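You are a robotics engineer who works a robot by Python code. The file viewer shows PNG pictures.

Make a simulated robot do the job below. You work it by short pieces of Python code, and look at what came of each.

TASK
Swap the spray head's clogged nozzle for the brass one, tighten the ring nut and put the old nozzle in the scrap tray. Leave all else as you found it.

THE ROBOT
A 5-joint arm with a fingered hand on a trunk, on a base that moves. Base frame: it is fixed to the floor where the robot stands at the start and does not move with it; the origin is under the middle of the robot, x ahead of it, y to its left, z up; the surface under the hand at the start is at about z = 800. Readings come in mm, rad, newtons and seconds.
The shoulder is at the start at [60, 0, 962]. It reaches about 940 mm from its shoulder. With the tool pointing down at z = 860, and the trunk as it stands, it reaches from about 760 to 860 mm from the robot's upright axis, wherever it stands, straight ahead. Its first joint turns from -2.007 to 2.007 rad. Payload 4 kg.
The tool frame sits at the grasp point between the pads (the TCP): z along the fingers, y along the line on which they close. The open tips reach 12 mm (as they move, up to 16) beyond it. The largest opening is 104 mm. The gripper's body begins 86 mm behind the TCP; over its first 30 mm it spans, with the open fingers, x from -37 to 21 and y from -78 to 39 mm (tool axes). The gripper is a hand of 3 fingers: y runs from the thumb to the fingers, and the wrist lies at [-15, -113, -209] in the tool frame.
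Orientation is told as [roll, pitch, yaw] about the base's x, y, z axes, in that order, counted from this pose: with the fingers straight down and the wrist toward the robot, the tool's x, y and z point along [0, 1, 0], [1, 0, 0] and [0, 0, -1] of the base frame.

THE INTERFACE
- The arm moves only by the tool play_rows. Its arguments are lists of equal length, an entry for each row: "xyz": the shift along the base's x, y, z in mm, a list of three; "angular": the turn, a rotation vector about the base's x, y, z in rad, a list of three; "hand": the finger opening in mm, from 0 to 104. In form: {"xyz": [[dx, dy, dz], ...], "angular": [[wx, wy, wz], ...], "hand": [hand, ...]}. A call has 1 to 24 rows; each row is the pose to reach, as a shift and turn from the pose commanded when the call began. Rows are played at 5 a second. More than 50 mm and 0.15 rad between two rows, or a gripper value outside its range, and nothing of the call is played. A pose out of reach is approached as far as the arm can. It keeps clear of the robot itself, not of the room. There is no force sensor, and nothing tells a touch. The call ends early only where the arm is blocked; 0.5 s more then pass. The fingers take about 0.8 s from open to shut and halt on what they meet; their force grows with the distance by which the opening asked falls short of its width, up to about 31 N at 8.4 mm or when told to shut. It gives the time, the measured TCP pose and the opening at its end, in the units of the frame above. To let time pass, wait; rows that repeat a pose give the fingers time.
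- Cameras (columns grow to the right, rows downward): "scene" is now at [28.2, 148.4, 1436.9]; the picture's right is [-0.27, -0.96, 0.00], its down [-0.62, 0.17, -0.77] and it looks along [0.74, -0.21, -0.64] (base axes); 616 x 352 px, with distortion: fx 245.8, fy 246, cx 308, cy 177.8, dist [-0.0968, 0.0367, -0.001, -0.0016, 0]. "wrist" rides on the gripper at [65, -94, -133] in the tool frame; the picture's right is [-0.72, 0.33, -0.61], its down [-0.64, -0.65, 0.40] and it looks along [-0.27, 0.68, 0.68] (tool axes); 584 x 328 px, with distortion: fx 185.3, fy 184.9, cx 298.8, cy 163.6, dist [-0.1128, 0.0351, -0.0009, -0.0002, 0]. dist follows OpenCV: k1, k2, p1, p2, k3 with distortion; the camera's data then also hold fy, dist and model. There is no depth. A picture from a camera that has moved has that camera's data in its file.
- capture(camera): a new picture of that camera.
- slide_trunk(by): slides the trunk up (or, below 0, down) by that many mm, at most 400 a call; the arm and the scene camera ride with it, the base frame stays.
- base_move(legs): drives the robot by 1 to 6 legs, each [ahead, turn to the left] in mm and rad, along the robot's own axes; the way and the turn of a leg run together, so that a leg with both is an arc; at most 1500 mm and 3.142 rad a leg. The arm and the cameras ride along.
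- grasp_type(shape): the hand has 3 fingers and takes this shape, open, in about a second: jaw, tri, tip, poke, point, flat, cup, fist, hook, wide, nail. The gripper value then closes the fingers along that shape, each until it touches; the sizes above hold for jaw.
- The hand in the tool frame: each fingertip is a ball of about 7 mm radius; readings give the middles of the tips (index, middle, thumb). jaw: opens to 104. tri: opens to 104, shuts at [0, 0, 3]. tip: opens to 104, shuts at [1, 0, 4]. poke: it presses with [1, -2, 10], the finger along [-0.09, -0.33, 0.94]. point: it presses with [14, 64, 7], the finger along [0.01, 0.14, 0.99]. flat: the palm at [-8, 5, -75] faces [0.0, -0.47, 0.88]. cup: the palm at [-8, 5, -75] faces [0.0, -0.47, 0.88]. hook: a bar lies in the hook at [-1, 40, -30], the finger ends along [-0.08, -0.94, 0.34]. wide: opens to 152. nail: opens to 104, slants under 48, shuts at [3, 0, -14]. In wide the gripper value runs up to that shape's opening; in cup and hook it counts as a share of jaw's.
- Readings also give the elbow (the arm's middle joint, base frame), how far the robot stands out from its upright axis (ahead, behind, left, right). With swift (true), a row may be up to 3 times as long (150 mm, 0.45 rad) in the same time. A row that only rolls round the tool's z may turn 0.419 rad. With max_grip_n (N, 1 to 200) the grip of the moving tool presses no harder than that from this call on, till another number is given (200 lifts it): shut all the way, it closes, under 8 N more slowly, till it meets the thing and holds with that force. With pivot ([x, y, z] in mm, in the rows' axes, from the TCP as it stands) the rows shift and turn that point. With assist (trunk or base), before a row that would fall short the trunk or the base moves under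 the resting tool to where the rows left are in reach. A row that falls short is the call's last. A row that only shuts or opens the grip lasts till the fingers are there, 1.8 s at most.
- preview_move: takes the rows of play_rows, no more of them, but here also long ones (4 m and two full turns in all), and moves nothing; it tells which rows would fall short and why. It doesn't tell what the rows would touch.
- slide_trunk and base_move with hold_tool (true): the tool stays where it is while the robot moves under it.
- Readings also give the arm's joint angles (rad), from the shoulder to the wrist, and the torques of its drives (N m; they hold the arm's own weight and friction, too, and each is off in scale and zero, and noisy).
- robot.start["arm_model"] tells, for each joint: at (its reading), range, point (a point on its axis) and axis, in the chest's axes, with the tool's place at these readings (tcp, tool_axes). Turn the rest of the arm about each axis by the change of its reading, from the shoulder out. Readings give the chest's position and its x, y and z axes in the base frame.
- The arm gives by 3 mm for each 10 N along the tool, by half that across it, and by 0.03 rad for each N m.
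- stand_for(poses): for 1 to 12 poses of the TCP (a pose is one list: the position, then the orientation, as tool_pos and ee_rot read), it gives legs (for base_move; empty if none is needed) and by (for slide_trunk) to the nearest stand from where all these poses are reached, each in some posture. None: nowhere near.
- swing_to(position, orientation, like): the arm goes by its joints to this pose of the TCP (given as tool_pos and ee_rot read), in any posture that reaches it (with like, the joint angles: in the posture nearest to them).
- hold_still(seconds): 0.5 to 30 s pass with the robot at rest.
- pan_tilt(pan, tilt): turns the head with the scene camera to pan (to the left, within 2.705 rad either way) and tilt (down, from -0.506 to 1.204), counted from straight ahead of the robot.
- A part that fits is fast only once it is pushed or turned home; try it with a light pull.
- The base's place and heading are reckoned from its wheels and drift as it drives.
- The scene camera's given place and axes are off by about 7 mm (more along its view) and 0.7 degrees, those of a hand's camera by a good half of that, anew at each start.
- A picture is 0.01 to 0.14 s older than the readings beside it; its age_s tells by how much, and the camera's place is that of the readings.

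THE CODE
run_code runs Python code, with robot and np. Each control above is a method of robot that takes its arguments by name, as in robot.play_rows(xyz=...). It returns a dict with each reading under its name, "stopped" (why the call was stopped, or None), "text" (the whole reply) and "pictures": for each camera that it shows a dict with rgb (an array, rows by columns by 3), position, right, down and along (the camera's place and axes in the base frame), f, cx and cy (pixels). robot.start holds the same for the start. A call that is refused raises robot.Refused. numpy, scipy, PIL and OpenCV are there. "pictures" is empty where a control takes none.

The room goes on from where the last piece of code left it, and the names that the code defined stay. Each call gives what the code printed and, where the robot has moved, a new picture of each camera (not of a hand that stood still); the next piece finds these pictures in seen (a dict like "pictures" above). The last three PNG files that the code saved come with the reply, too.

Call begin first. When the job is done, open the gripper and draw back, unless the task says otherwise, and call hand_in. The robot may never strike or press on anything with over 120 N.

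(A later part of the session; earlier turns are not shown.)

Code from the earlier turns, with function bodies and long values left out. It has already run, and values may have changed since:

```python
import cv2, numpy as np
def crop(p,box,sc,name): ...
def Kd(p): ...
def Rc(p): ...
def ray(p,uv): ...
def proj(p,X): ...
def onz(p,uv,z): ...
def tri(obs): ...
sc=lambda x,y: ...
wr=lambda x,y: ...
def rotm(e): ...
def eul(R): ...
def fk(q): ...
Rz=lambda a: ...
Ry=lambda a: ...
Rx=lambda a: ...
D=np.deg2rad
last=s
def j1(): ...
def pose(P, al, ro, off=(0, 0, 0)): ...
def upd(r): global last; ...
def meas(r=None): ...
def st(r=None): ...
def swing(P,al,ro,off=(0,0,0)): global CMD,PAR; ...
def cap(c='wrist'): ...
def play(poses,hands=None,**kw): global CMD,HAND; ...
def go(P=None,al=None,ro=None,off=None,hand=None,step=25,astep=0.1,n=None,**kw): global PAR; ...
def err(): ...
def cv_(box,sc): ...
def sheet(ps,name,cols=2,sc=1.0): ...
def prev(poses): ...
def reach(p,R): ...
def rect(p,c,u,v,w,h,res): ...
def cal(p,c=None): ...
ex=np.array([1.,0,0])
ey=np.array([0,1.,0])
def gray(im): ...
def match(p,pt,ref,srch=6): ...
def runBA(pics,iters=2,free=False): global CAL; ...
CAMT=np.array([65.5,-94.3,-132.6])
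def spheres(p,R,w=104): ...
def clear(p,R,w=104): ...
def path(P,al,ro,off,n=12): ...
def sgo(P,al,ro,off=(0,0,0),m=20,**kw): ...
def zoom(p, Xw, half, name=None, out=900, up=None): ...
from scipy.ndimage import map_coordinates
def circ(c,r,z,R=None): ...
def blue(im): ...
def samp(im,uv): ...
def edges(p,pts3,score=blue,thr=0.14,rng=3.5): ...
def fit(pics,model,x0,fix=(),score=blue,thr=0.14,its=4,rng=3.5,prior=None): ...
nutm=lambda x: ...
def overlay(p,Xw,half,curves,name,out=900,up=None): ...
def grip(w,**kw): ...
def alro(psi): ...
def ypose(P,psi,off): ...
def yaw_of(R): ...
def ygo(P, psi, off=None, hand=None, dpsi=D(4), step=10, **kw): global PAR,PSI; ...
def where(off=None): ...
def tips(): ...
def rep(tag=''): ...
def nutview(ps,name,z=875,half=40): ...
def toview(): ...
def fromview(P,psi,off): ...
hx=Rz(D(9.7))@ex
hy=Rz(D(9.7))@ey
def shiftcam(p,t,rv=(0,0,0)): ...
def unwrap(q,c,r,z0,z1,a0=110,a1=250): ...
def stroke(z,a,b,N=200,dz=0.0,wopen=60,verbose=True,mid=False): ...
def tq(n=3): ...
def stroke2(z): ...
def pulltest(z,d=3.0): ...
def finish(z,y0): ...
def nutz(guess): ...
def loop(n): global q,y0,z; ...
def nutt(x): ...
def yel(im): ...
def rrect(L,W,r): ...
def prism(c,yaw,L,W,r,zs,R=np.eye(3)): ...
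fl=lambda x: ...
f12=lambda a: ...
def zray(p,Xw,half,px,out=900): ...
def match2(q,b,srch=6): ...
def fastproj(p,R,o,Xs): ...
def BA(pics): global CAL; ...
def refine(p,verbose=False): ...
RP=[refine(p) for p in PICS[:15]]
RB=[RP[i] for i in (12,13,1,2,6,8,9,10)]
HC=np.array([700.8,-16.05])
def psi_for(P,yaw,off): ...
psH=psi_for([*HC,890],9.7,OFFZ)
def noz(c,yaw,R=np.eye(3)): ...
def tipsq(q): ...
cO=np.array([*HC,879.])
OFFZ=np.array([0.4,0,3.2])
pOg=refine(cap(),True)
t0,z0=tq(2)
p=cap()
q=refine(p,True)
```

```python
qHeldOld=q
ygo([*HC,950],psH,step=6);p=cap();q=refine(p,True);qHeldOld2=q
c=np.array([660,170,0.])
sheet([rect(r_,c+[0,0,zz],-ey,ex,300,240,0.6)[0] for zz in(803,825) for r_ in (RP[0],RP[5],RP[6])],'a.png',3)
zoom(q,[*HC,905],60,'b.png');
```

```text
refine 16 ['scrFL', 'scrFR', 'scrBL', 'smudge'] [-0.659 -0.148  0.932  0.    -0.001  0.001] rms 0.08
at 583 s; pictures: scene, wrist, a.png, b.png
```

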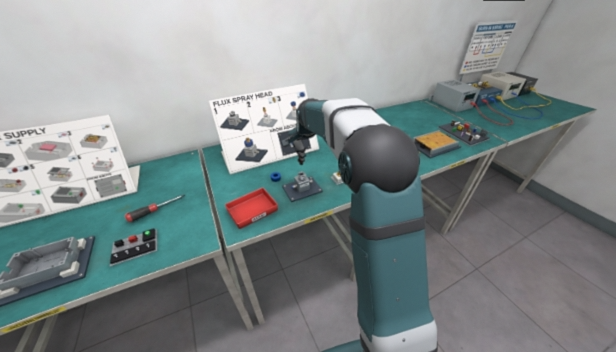

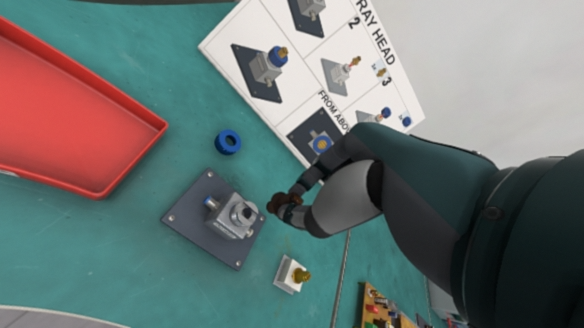

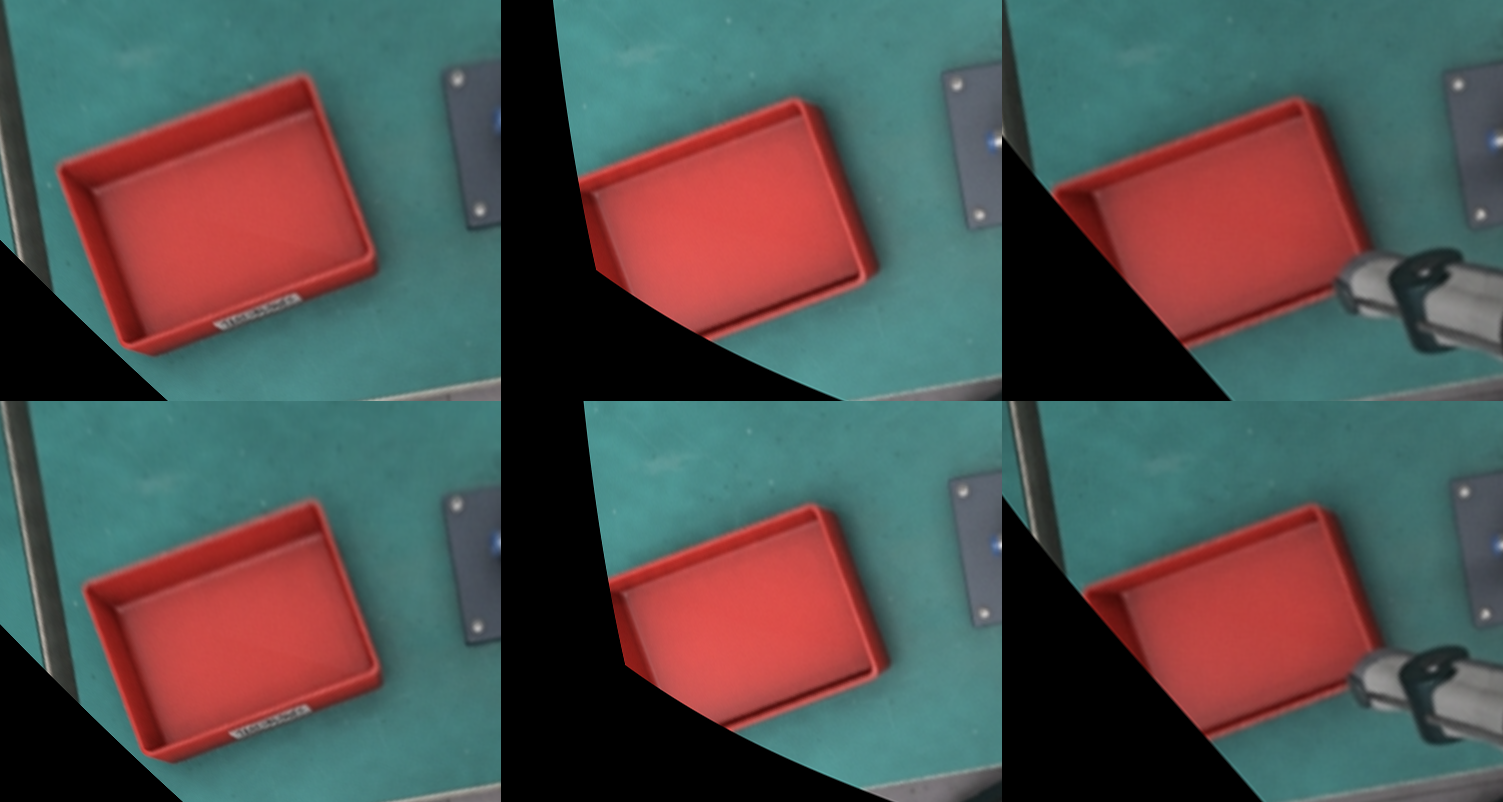

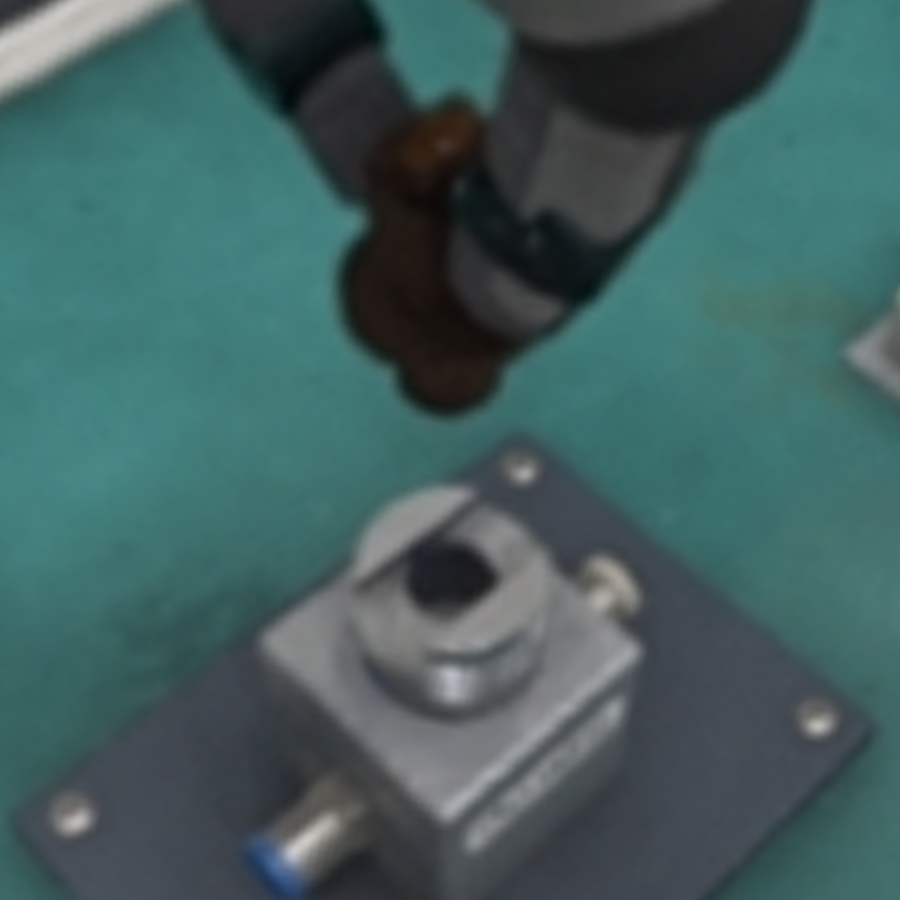

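```python
TR=np.array([648.,174.])
ygo([*TR,950],psH,step=15)
ygo([*TR,850],psH,step=10)
ygo([*TR,840],psH,step=3)
t0,z0=tq(3);print(t0,z0)
for zz in np.arange(838,822,-1.5):
    ygo([*TR,zz],psH);t1,z1=tq(2);print(zz,(t1-t0)[[1,3,5]],z1)
    if (t1-t0)[5]>0.09: break
p=cap();rep();zoom(p,[*TR,820],50,'a.png');
```

```text
[ -0.077 -17.973   0.777  -7.323  -0.1    -0.62   -0.077] [649.648 173.706 840.643]
838.0 [0.068 0.028 0.   ] [648.848 173.706 837.677]
836.5 [ 0.298 -0.087 -0.04 ] [648.698 173.156 835.977]
835.0 [1.598 0.888 0.255] [647.05  173.611 836.027]
 yaw 27.5 (cmd 27.5) at [647.05  173.611 835.977] w 9.3 tips [[0.9, 11.3, 3.5], [-8.3, -2.6, -56.9], [1.0, -12.5, 3.1]] tq [-0.07, -16.4, 0.81, -6.45, -0.1, -0.36, -0.08]
at 595 s; pictures: scene, wrist, a.png
```

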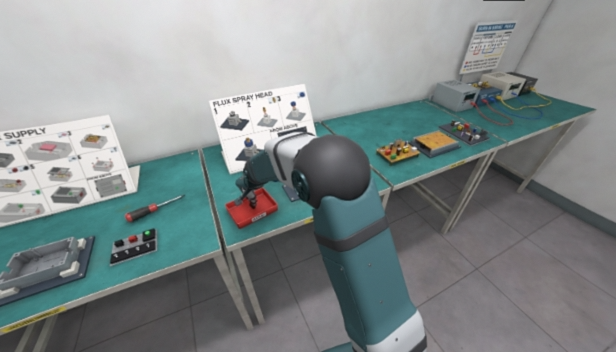

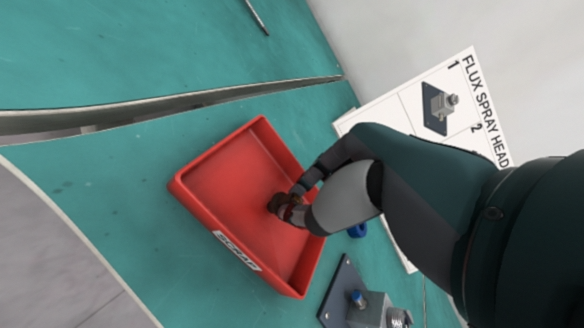

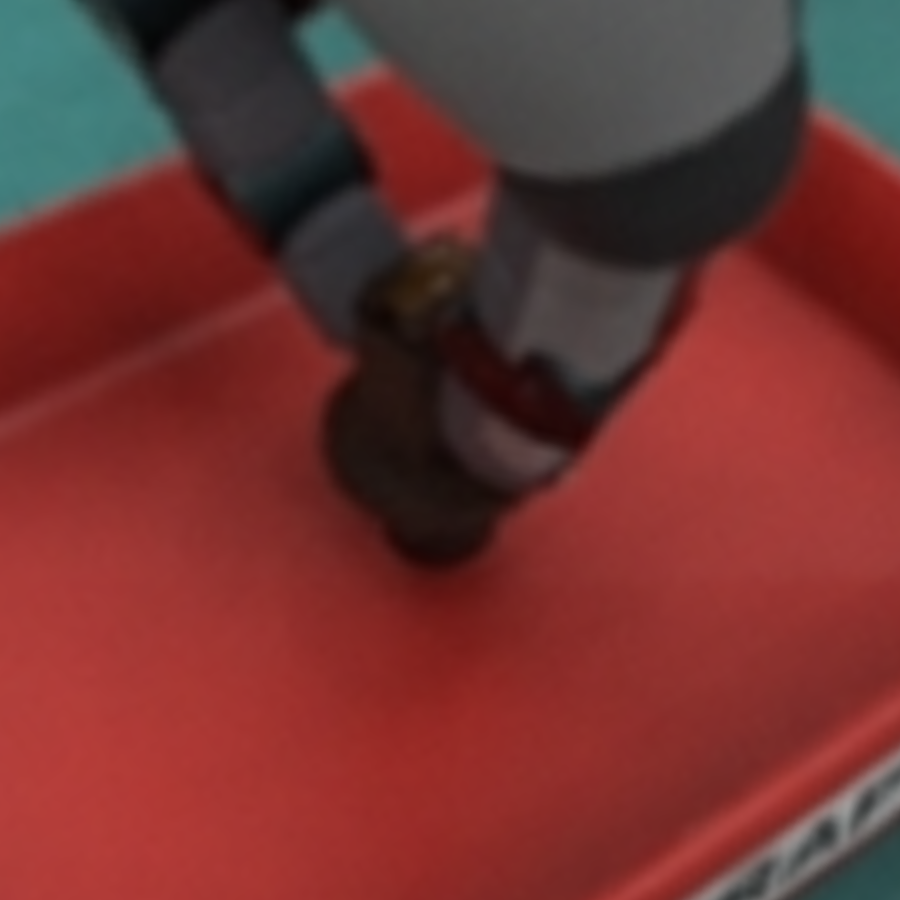

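```python
ygo([*TR,835.8],psH)
grip(16);grip(30);robot.hold_still(seconds=1);rep();pa=cap()
ygo([*TR,870],psH,step=6);ygo([*TR,950],psH,step=15);pb=cap()
sheet([zoom(pa,[*TR,820],50,out=600),zoom(pb,[*TR,820],90,out=600)],'a.png')
```

```text
yaw 27.4 (cmd 27.5) at [646.847 173.409 835.977] w 29.1 tips [[0.3, 21.4, 4.0], [-9.1, -4.4, -47.1], [-0.6, -23.1, 2.9]] tq [-0.04, -17.65, 0.82, -7.07, -0.12, -0.55, -0.08]
at 602 s; pictures: scene, wrist, a.png
```

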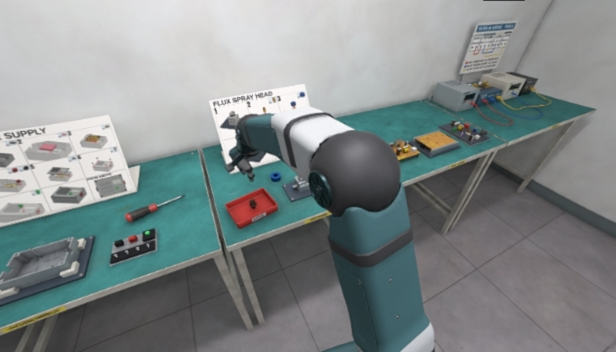

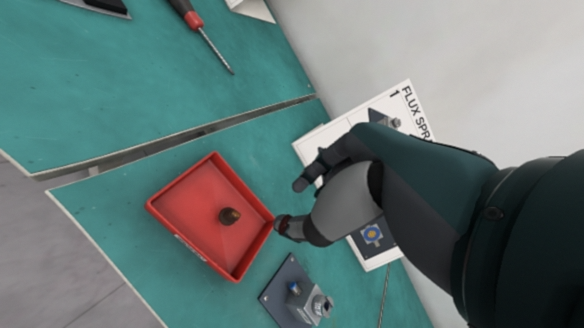

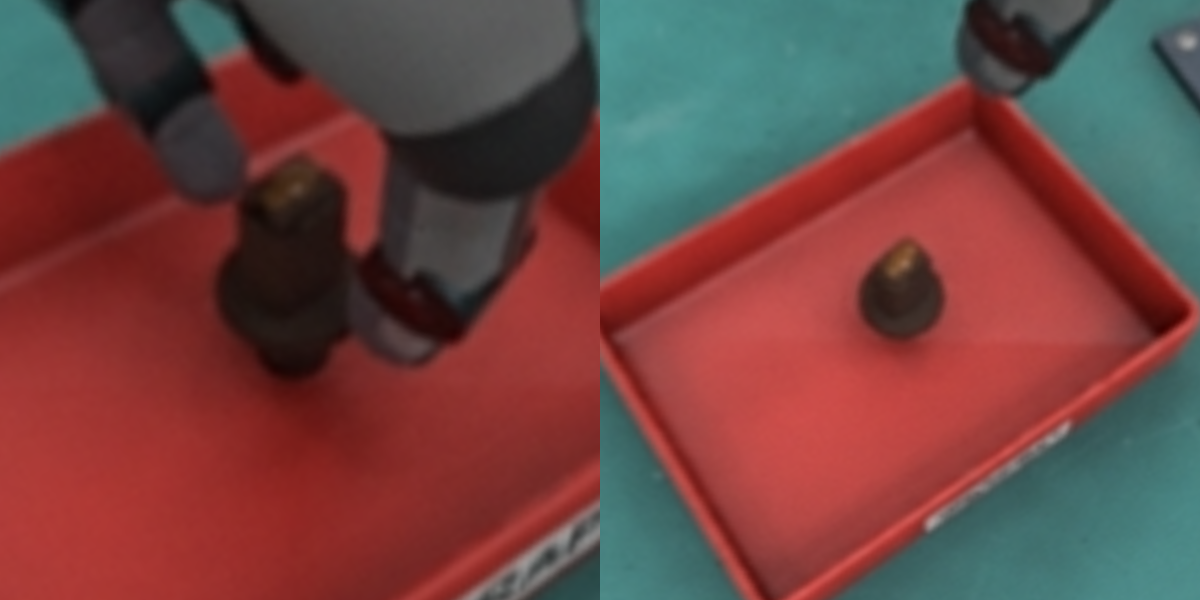

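```python
ygo([680,20,970],psH,step=20)
sgo([630,-25,1020],D(55),D(-105),CAMT,m=15)
sgo([640,-25,975],D(55),D(-105),CAMT,m=15);robot.hold_still(seconds=0.5);qK1=refine(cap(),True)
sgo([690,-10,1000],D(40),D(-90),CAMT,m=15);robot.hold_still(seconds=0.5);qK2=refine(cap(),True)
sheet([zoom(q,[*HC,872],25,out=600) for q in (qK1,qK2)]+[rect(q,np.array([*HC,875.5]),-hy,hx,40,40,40/599)[0] for q in (qK1,qK2)],'a.png')
```

```text
clear {'table': (150, 5), 'head': (63, 0), 'brass': (172, 2), 'placard': (162, 1), 'tray': (131, 5)}
clear {'table': (105, 5), 'head': (39, 7), 'brass': (159, 11), 'placard': (129, 1), 'tray': (94, 5)}
refine 14 ['scrBL'] [-0.227 -1.266 -0.93  -0.     0.001  0.001] rms 0.11
clear {'table': (93, 0), 'head': (41, 7), 'brass': (160, 11), 'placard': (90, 1), 'tray': (96, 5)}
refine 11 ['scrBR', 'smudge'] [-0.704 -0.618  0.606 -0.     0.     0.001] rms 0.15
at 612 s; pictures: scene, wrist, a.png
```

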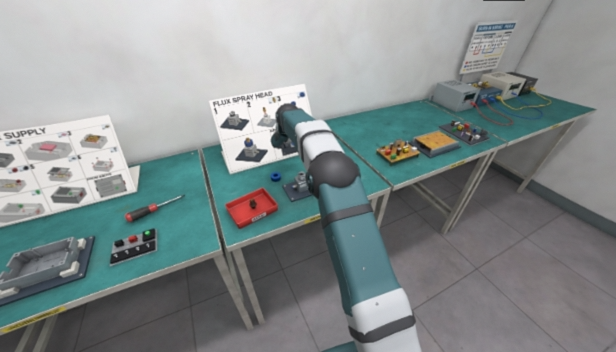

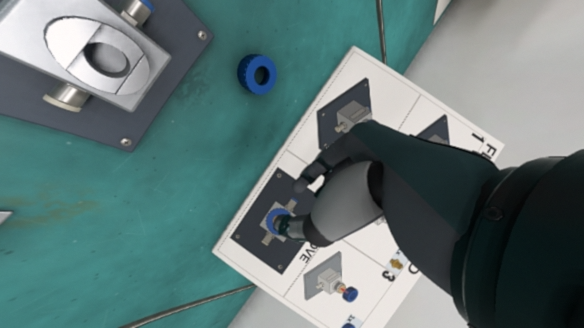

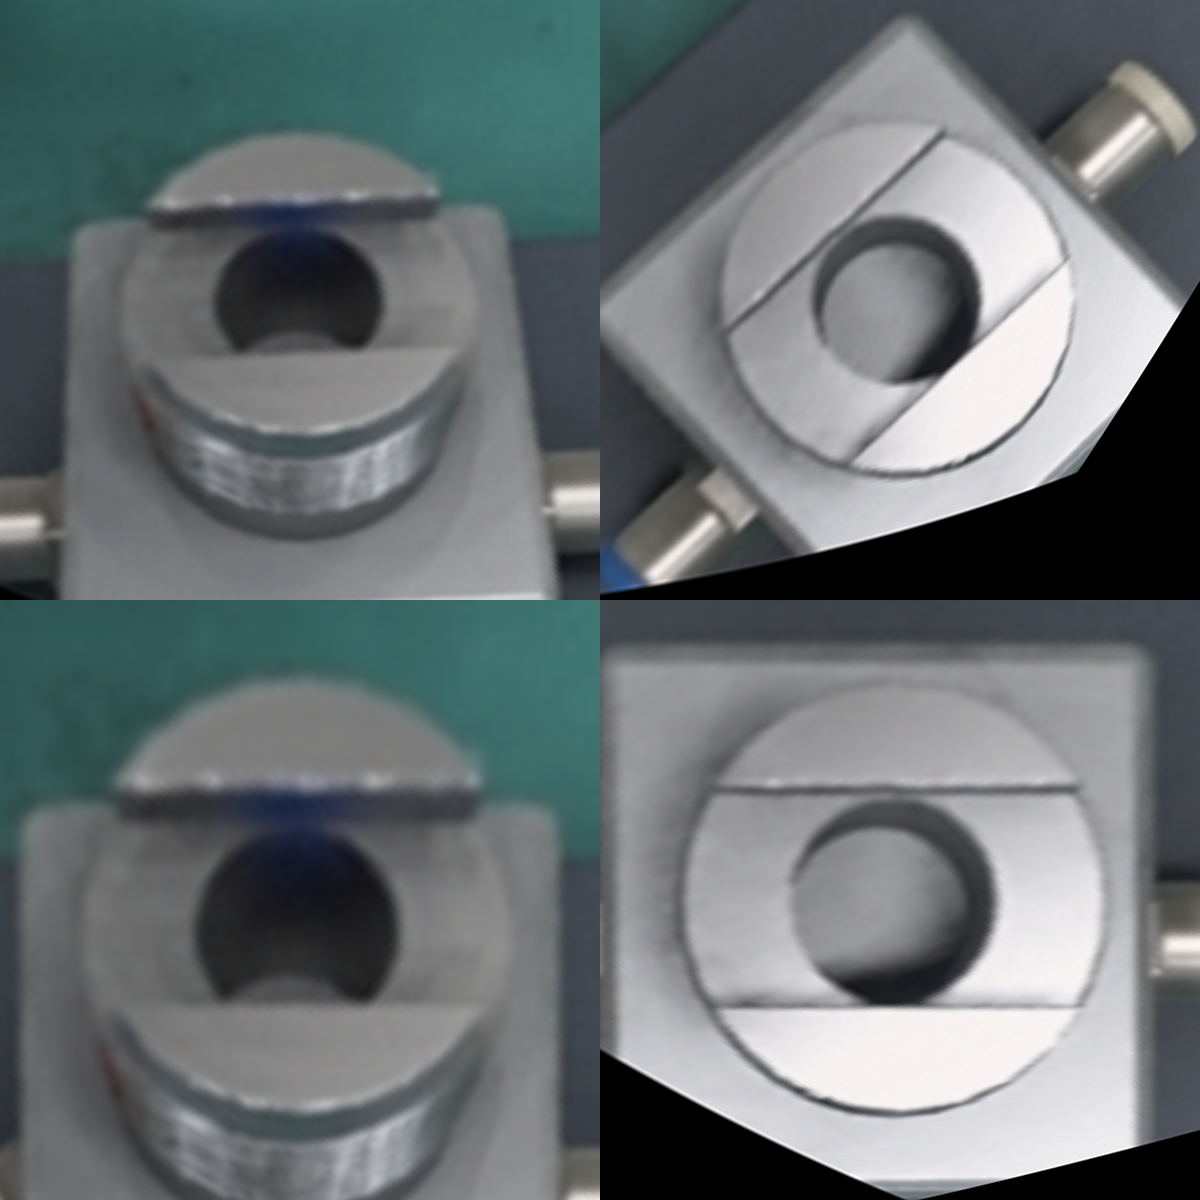

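```python
HC=np.array([700.85,-15.95])
BC=np.array([718.4,-175.5]);cB=np.array([*BC,828.])
print('pickup yaw',yaw_of(ypose([*BC,839],psH,OFFZ)[1]))
sgo([640,-60,1040],D(45),D(-60),CAMT,m=15)
ps1=psi_for([*BC,839],-16,OFFZ);print(np.degrees(ps1))
sgo([*BC,940],*alro(ps1),OFFZ,m=15)
grip(34,max_grip_n=4)
ygo([*BC,860],ps1,step=12);ygo([*BC,839],ps1,step=4);robot.hold_still(seconds=0.5)
q=refine(cap(),True);rep()
overlay(q,cB+[0,0,8],35,noz(cB,D(-20.8))+[tips()],'a.png');
```

```text
pickup yaw -3.7700338847596733
clear {'table': (97, 0), 'head': (69, 7), 'brass': (111, 2), 'placard': (96, 1), 'tray': (130, 5)}
0.2642913182465765
clear {'table': (130, 1), 'head': (104, 3), 'brass': (78, 1), 'placard': (185, 5), 'tray': (229, 11)}
refine 3 ['stain'] [-0.732  0.015 -0.339 -0.     0.001 -0.001] rms 0.06
 yaw -16.2 (cmd -16.0) at [ 718.608 -176.628  841.698] w 32.4 tips [[0.2, 23.1, 3.1], [-9.1, -4.4, -47.1], [-0.7, -24.4, 3.7]] tq [-0.42, -19.87, 0.68, -7.65, -0.06, -0.5, -0.06]
at 621 s; pictures: scene, wrist, a.png
```

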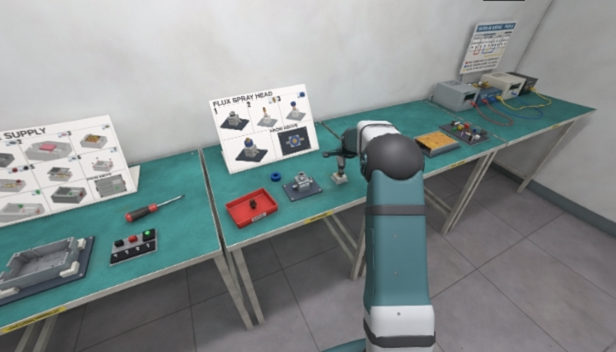

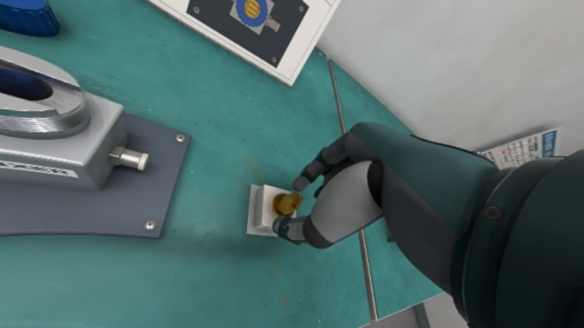

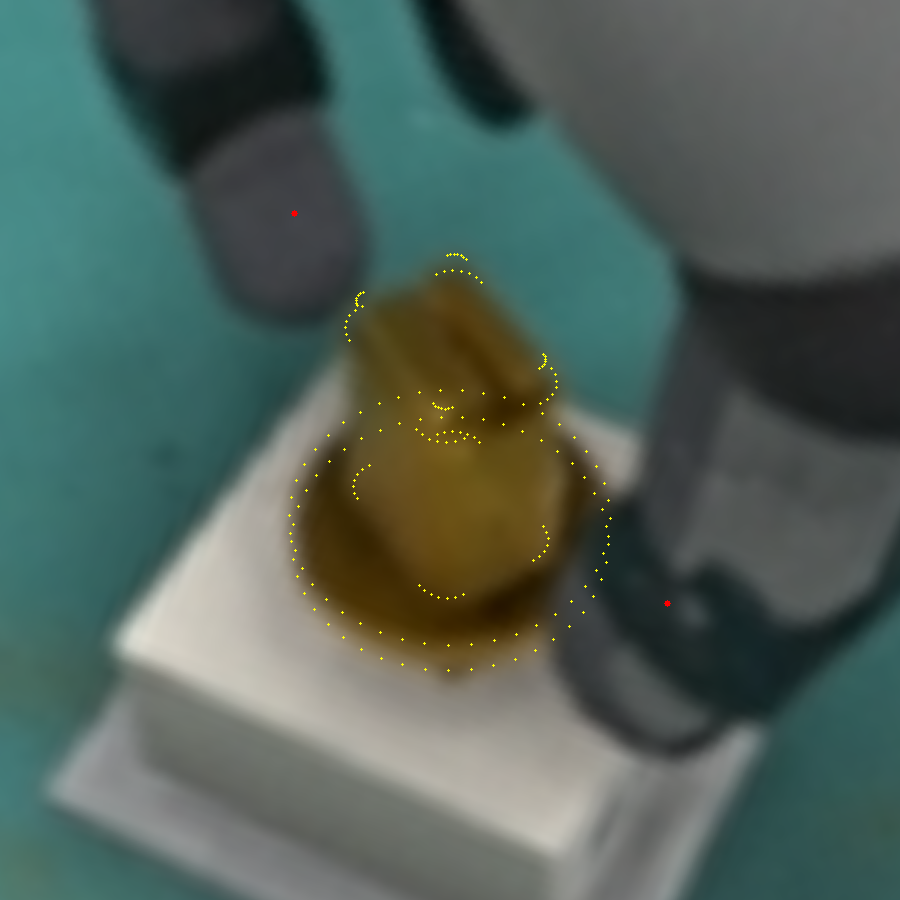

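```python
grip(0,max_grip_n=4);upd(robot.hold_still(seconds=0.5));rep('shut')
qs=[refine(cap())]
for a in(-6,-12,-18):
    ygo([*BC,839],D(a),dpsi=D(2));rep(a)
    t=last['fingertips']
    if abs(t[0][0]-t[2][0])>5 or t[0][1]-t[2][1]<20: print('skid');break
qs.append(refine(cap()))
sheet([zoom(q,cB+[0,0,8],35,out=600) for q in qs],'a.png')
```

```text
shut yaw -16.0 (cmd -16.0) at [ 718.911 -176.626  841.599] w 12.5 tips [[1.4, 11.2, 3.6], [-8.0, -3.7, -55.1], [0.5, -16.7, 3.3]] tq [0.01, -20.31, 0.73, -7.12, -0.08, -0.41, -0.1]
-6 yaw -22.6 (cmd -22.7) at [ 718.758 -175.505  840.141] w 12.4 tips [[1.4, 11.2, 3.6], [-8.0, -3.7, -55.1], [0.5, -16.7, 3.3]] tq [-0.33, -18.41, 0.81, -6.35, -0.12, -0.14, -0.08]
-12 yaw -29.1 (cmd -29.0) at [ 719.636 -176.804  839.506] w 12.5 tips [[1.4, 11.2, 3.6], [-8.0, -3.7, -55.1], [0.5, -16.7, 3.3]] tq [-0.46, -19.65, 0.72, -6.85, -0.09, -0.54, -0.08]
-18 yaw -35.4 (cmd -35.4) at [ 718.186 -176.745  839.497] w 12.5 tips [[1.4, 11.2, 3.6], [-8.0, -3.7, -55.1], [0.5, -16.7, 3.3]] tq [-0.29, -20.19, 0.69, -6.73, -0.13, -0.56, -0.06]
at 627 s; pictures: scene, wrist, a.png
```

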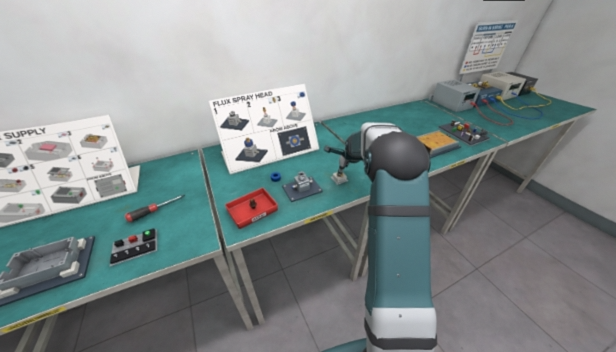

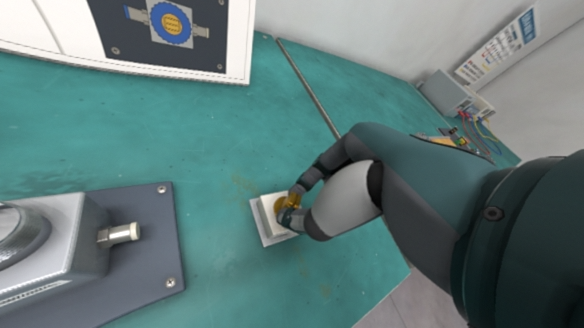

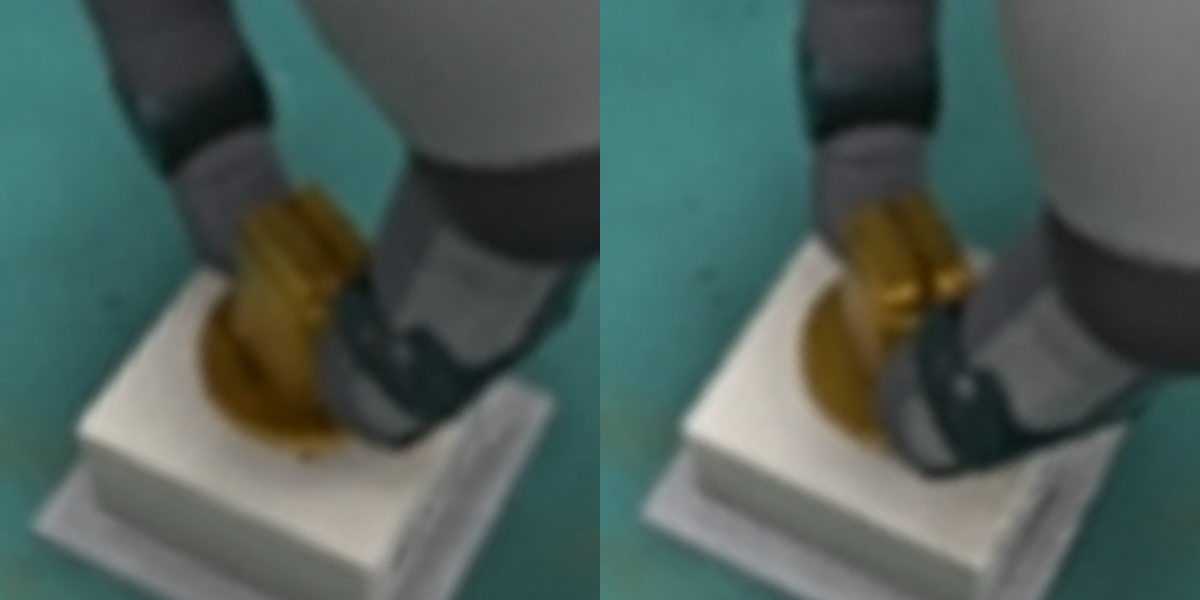

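```python
for a in(-24,-29,-33):
    ygo([*BC,839],D(a),dpsi=D(2));rep(a)
    t=last['fingertips']
    if abs(t[0][0]-t[2][0])>5 or t[0][1]-t[2][1]<20: print('skid');break
qa=refine(cap())
grip(22);grip(34);robot.hold_still(seconds=0.5);qb=refine(cap())
ygo([*BC,870],PAR[2]*0+D(a),step=8);ygo([*BC,930],0,step=15)
def bview():
    sgo([640,-175,1010],D(60),D(-105),CAMT,m=15)
    sgo([660,-175,930],D(58),D(-105),CAMT,m=15,step=15);robot.hold_still(seconds=0.5)
    return refine(cap(),True)
qc=bview()
sheet([zoom(q,cB+[0,0,8],35,out=600) for q in (qa,qb,qc)]+[rect(qc,np.array([*BC,850.]),-ey,ex,40,40,40/599)[0]],'a.png')
```

```text
-24 yaw -41.7 (cmd -41.7) at [ 717.763 -175.72   840.518] w 12.5 tips [[1.4, 11.2, 3.6], [-8.0, -3.7, -55.1], [0.5, -16.7, 3.3]] tq [0.04, -19.03, 0.78, -7.24, -0.1, -0.45, -0.15]
-29 yaw -46.8 (cmd -46.9) at [ 718.541 -175.446  840.356] w 12.5 tips [[1.4, 11.2, 3.6], [-8.0, -3.7, -55.1], [0.5, -16.7, 3.3]] tq [-0.46, -19.0, 0.82, -7.45, -0.12, -0.6, -0.05]
-33 yaw -51.2 (cmd -51.0) at [ 717.892 -175.093  840.708] w 12.4 tips [[1.4, 11.2, 3.6], [-8.0, -3.7, -55.1], [0.5, -16.7, 3.3]] tq [-0.53, -19.14, 0.79, -7.01, -0.07, -0.72, -0.12]
clear {'table': (126, 0), 'head': (110, 5), 'brass': (74, 2), 'placard': (184, 1), 'tray': (250, 5)}
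clear {'table': (67, 5), 'head': (67, 8), 'brass': (46, 7), 'placard': (121, 1), 'tray': (216, 8)}
refine 8 [] [ 0.075 -0.307 -0.342 -0.003 -0.    -0.   ] rms 0.13
at 643 s; pictures: scene, wrist, a.png
```

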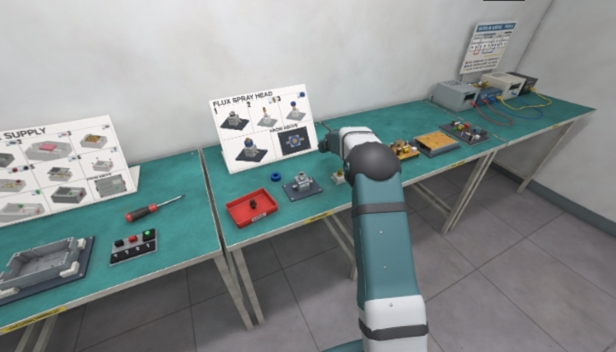

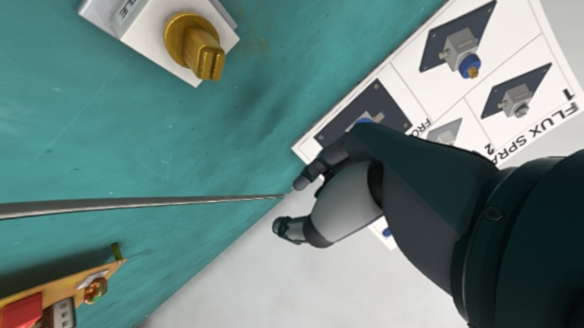

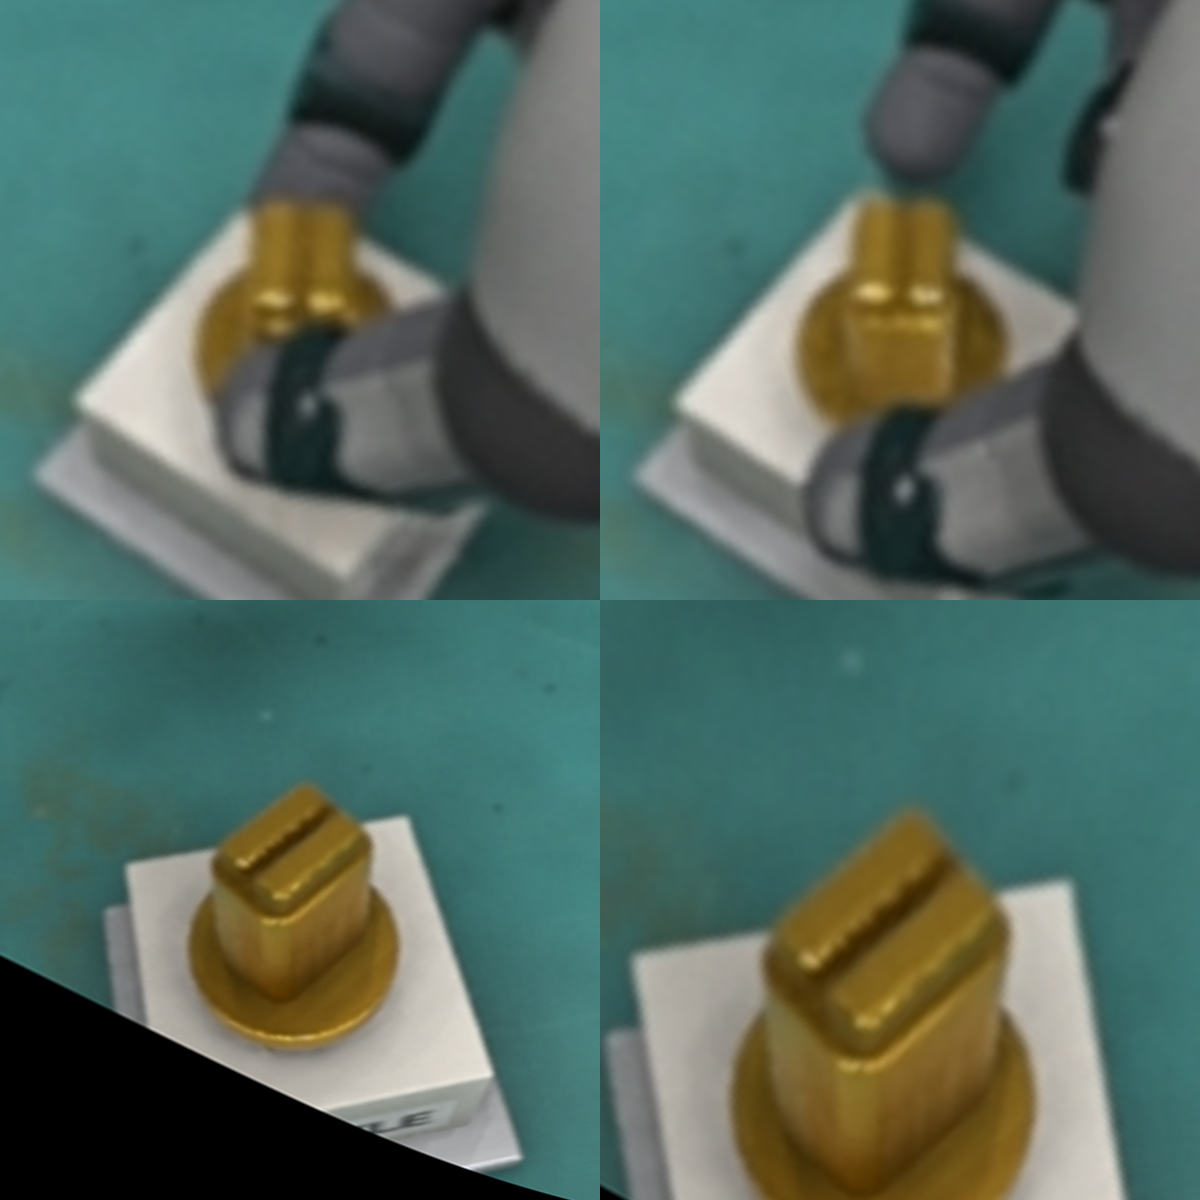

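```python
def slotyaw(q,c,z=850.,guess=-50):
    im=gray(rect(q,np.array([*c,z]),-ey,ex,24,24,0.1)[0]);best=[]
    s_=np.arange(-4.5,4.6,0.25)
    for a in np.arange(guess-20,guess+20,0.5):
        d=np.array([-np.sin(D(a)),-np.cos(D(a))]);n=np.array([-d[1],d[0]])
        ts=np.arange(-5,5.01,0.1)
        G=120+(ts[:,None,None]*n+s_[None,:,None]*d)/0.1
        prof=map_coordinates(im,[G[...,1],G[...,0]],order=1).mean(1)
        best.append((np.square(np.diff(prof)).sum(),a))
    return max(best)[1]
print(slotyaw(qc,BC,850,-47),slotyaw(RB[0],BC,850,-21),slotyaw(RB[1],BC,850,-21))
sgo([650,-175,1010],D(58),D(-105),CAMT,m=15)
ps2=D(38);print(yaw_of(ypose([*BC,839],ps2,OFFZ)[1]),clear(*ypose([*BC,839],ps2,OFFZ),34))
sgo([*BC,930],*alro(ps2),OFFZ,m=15)
ygo([*BC,860],ps2,step=12);ygo([*BC,839],ps2,step=4);robot.hold_still(seconds=0.5)
qa=refine(cap(),True);rep()
grip(0,max_grip_n=4);upd(robot.hold_still(seconds=0.5));rep('shut')
qb=refine(cap())
sheet([zoom(q,cB+[0,0,8],35,out=600) for q in (qa,qb)],'a.png')
```

```text
-48.0 -18.0 -19.0
clear {'table': (74, 5), 'head': (71, 8), 'brass': (52, 7), 'placard': (126, 1), 'tray': (219, 7)}
24.611862931714665 {'table': (27, 0), 'head': (46, 7), 'brass': (-9, 0), 'placard': (180, 0), 'tray': (175, 11)}
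clear {'table': (118, 0), 'head': (91, 5), 'brass': (66, 0), 'placard': (178, 1), 'tray': (226, 11)}
refine 11 [] [-1.519 -0.069  0.717  0.    -0.    -0.   ] rms 0.13
 yaw 24.6 (cmd 24.6) at [ 717.846 -175.522  839.179] w 31.6 tips [[0.3, 24.2, 5.1], [-8.6, -4.1, -46.7], [-0.1, -25.2, 3.1]] tq [-0.21, -18.98, 0.64, -6.95, -0.09, -0.75, -0.07]
shut yaw 24.6 (cmd 24.6) at [ 718.049 -175.321  839.479] w 2.8 tips [[1.3, 10.1, 5.5], [-9.3, -2.8, -54.1], [-0.2, -14.2, 3.3]] tq [-0.02, -18.74, 0.87, -6.86, -0.1, -0.57, -0.09]
at 652 s; pictures: scene, wrist, a.png
```

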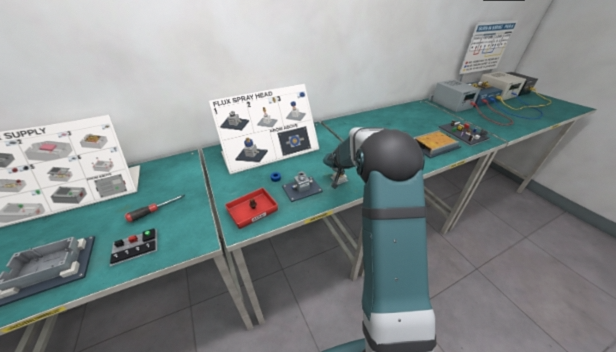

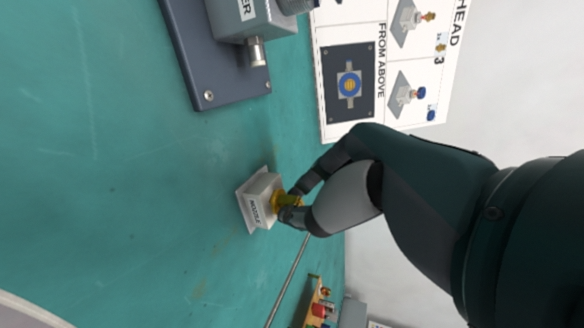

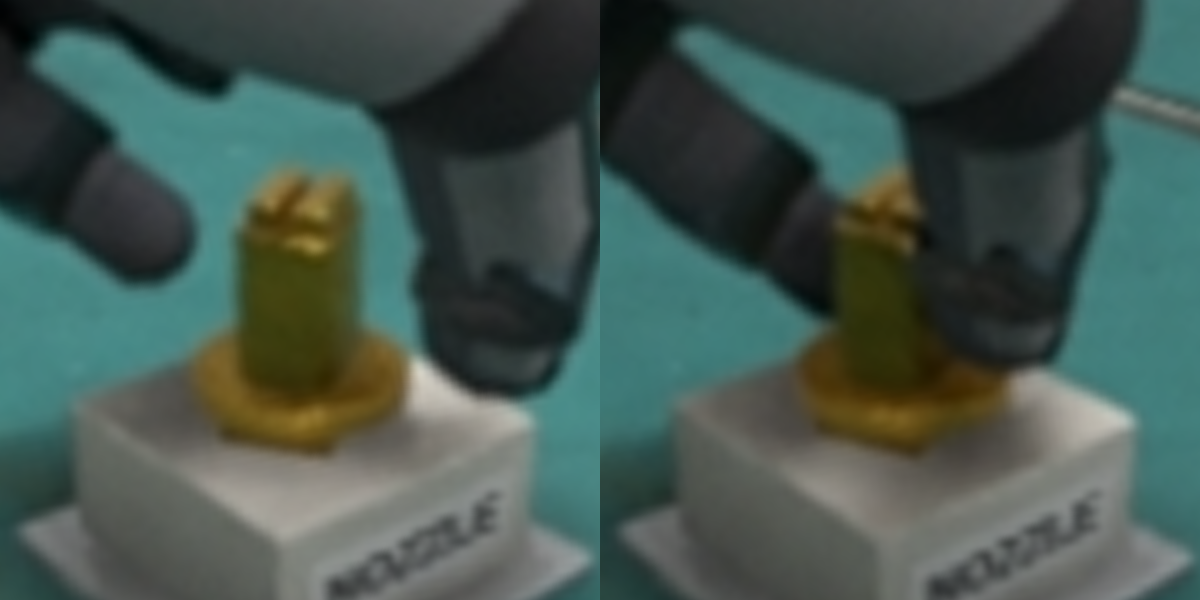

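```python
for a in(32,26,20,14,9):
    ygo([*BC,839],D(a),dpsi=D(2));rep(a)
    t=last['fingertips']
    if abs(t[0][0]-t[2][0])>5 or t[0][1]-t[2][1]<18: print('skid');break
qa=refine(cap())
grip(20);grip(34);robot.hold_still(seconds=0.5);qb=refine(cap())
ygo([*BC,870],D(a),step=8);ygo([*BC,930],0,step=15)
qc=bview();print(slotyaw(qc,BC,850,-88))
sheet([zoom(q,cB+[0,0,8],35,out=600) for q in (qa,qb,qc)]+[rect(qc,np.array([*BC,850.]),-ey,ex,40,40,40/599)[0]],'a.png')
```

```text
32 yaw 18.0 (cmd 18.1) at [ 717.648 -174.996  839.387] w 2.9 tips [[1.3, 10.1, 5.5], [-9.3, -2.8, -54.1], [0.0, -12.9, 2.7]] tq [-0.22, -18.68, 0.74, -6.67, -0.09, -0.37, -0.04]
26 yaw 11.6 (cmd 11.7) at [ 717.558 -174.984  839.276] w 3.1 tips [[1.3, 10.1, 5.5], [-9.3, -2.8, -54.1], [0.0, -12.9, 2.7]] tq [0.0, -18.77, 0.77, -6.55, -0.09, -0.14, -0.01]
20 yaw 5.4 (cmd 5.2) at [ 719.854 -176.203  840.215] w 3.1 tips [[1.3, 10.1, 5.5], [-9.3, -2.8, -54.1], [0.0, -12.9, 2.7]] tq [-0.33, -19.39, 0.76, -7.44, -0.1, -0.35, 0.0]
14 yaw -1.1 (cmd -1.3) at [ 718.706 -175.418  840.382] w 4.1 tips [[1.4, 9.0, 5.0], [-9.0, -3.1, -54.7], [0.2, -14.2, 2.7]] tq [-0.44, -19.6, 0.84, -6.93, -0.07, -0.06, -0.13]
9 yaw -6.4 (cmd -6.6) at [ 717.81  -176.794  839.075] w 4.2 tips [[1.4, 9.0, 5.0], [-9.0, -3.1, -54.7], [0.2, -14.2, 2.7]] tq [-0.55, -19.75, 0.79, -6.89, -0.08, -0.09, -0.09]
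clear {'table': (126, 0), 'head': (110, 5), 'brass': (74, 2), 'placard': (184, 1), 'tray': (250, 5)}
clear {'table': (67, 5), 'head': (67, 8), 'brass': (46, 7), 'placard': (121, 1), 'tray': (216, 8)}
refine 8 [] [-0.411  0.027 -0.399 -0.002  0.     0.001] rms 0.13
-90.0
at 669 s; pictures: scene, wrist, a.png
```

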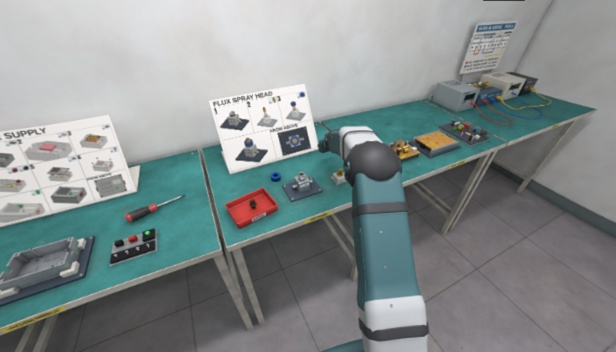

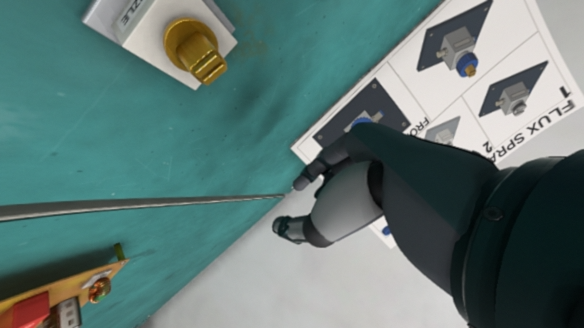

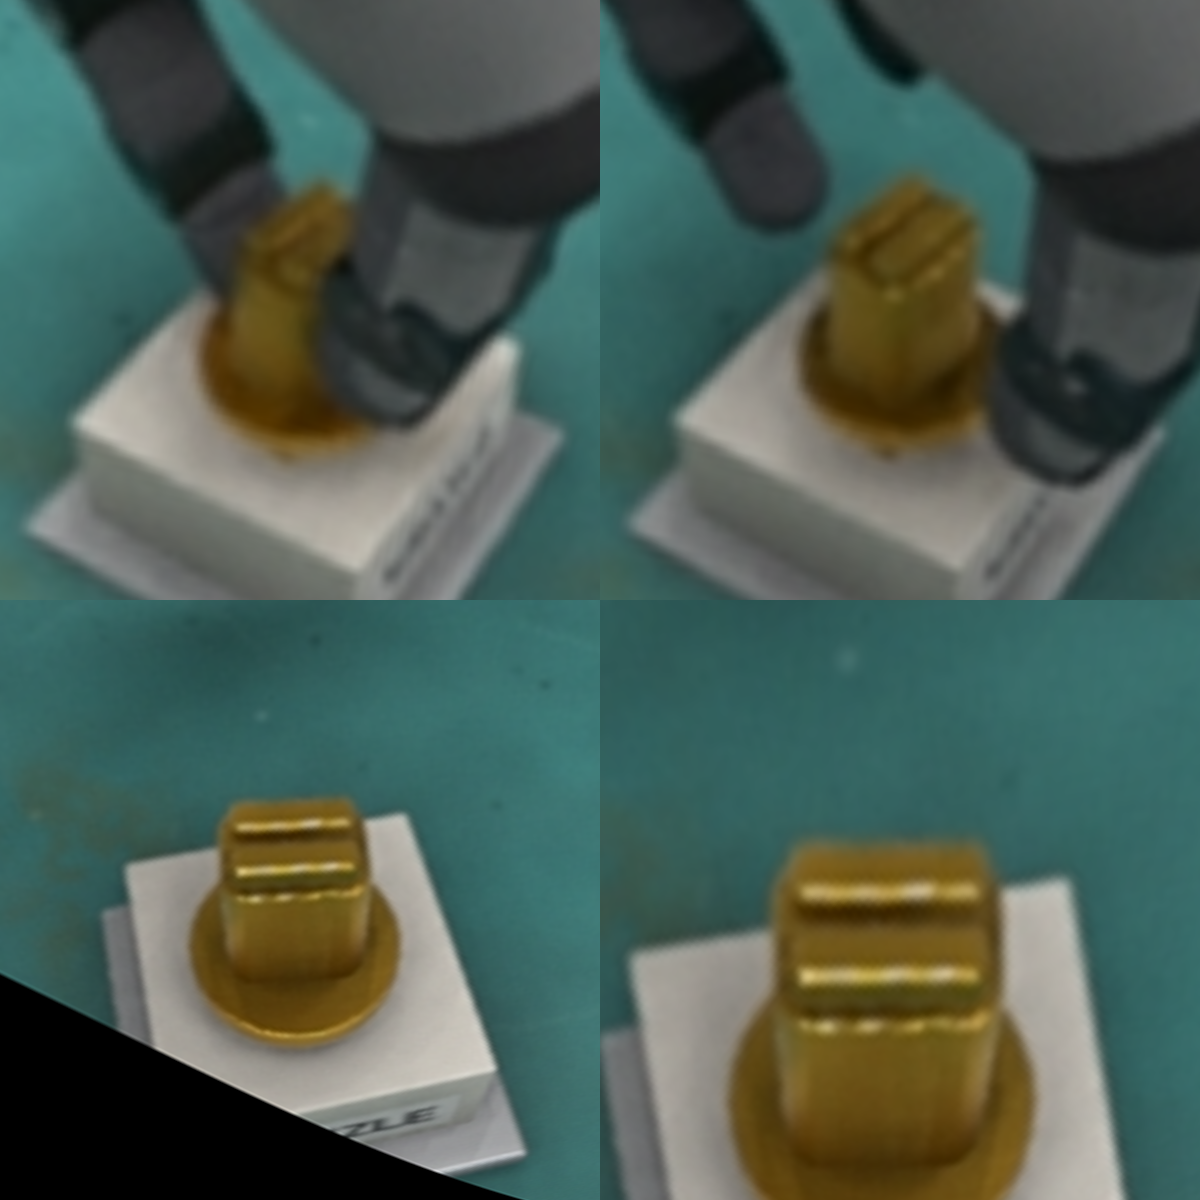

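```python
BC=np.array([717.9,-175.0]);cB=np.array([*BC,828.])
sgo([650,-175,1010],D(58),D(-105),CAMT,m=15)
sgo([*BC,930],*alro(psH),OFFZ,m=15)
grip(30)
ygo([*BC,860],psH,step=12);ygo([*BC,839],psH,step=4);robot.hold_still(seconds=0.5);rep()
qa=refine(cap(),True)
grip(0,max_grip_n=5);t0,z0=tq(2);rep('shut');qb=refine(cap(),True)
for zz in (841,844,848,853,859,868):
    ygo([*BC,zz],psH,step=2);t1,z1=tq(1);print(zz,(t1-t0)[[0,1,3,5]],z1,last['fingertips'])
    if (t1-t0)[1]<-4: break
qc=refine(cap(),True)
sheet([zoom(q,cB+[0,0,dz],40,out=500) for q,dz in ((qa,8),(qb,8),(qc,20))],'a.png',3)
```

```text
clear {'table': (74, 5), 'head': (71, 8), 'brass': (52, 7), 'placard': (126, 1), 'tray': (219, 7)}
clear {'table': (120, 0), 'head': (111, 5), 'brass': (68, 0), 'placard': (178, 1), 'tray': (248, 11)}
 yaw -3.6 (cmd -3.7) at [ 716.987 -175.611  838.877] w 29.2 tips [[-0.1, 22.6, 3.8], [-9.2, -4.2, -47.2], [1.0, -22.9, 3.0]] tq [-0.21, -20.25, 0.77, -7.23, -0.11, -0.61, -0.07]
refine 4 ['stain'] [-0.782 -0.696  0.095 -0.001 -0.     0.   ] rms 0.08
shut yaw -3.6 (cmd -3.7) at [ 717.19  -175.611  838.777] w 7.9 tips [[1.1, 10.4, 3.6], [-9.3, -3.0, -54.9], [0.2, -13.1, 3.4]] tq [0.05, -20.94, 0.87, -7.52, -0.08, -0.48, -0.1]
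refine 4 ['stain'] [-1.041 -0.356  0.023 -0.001 -0.001 -0.001] rms 0.1
841 [-0.07   0.095 -0.045  0.1  ] [ 717.59  -176.111  841.377] [[1.1, 10.4, 3.6], [-9.3, -3.0, -54.9], [0.2, -13.1, 3.4]]
844 [-0.02   0.455 -0.065  0.   ] [ 717.39  -175.711  845.777] [[-0.4, 10.3, 4.4], [-9.1, -3.1, -57.1], [-0.9, -13.8, 2.8]]
848 [-0.09   0.055 -0.345 -0.05 ] [ 717.387 -176.111  849.677] [[1.2, 9.6, 4.3], [-9.1, -3.1, -57.1], [-0.9, -13.8, 2.8]]
853 [-0.19   0.385 -0.185 -0.13 ] [ 716.187 -176.011  854.077] [[1.2, 9.6, 4.3], [-9.1, -3.1, -57.1], [-0.9, -13.8, 2.8]]
859 [ 0.02   0.435 -0.245 -0.16 ] [ 717.087 -175.711  859.777] [[0.7, 9.0, 4.1], [-9.1, -3.1, -57.1], [0.0, -12.6, 3.5]]
868 [-0.19   0.705 -0.345 -0.13 ] [ 717.887 -175.911  869.277] [[0.7, 9.0, 4.1], [-9.1, -3.1, -57.1], [0.0, -12.6, 3.5]]
refine 5 ['stain'] [-1.477 -0.312  0.164 -0.001 -0.001 -0.001] rms 0.18
at 689 s; pictures: scene, wrist, a.png
```

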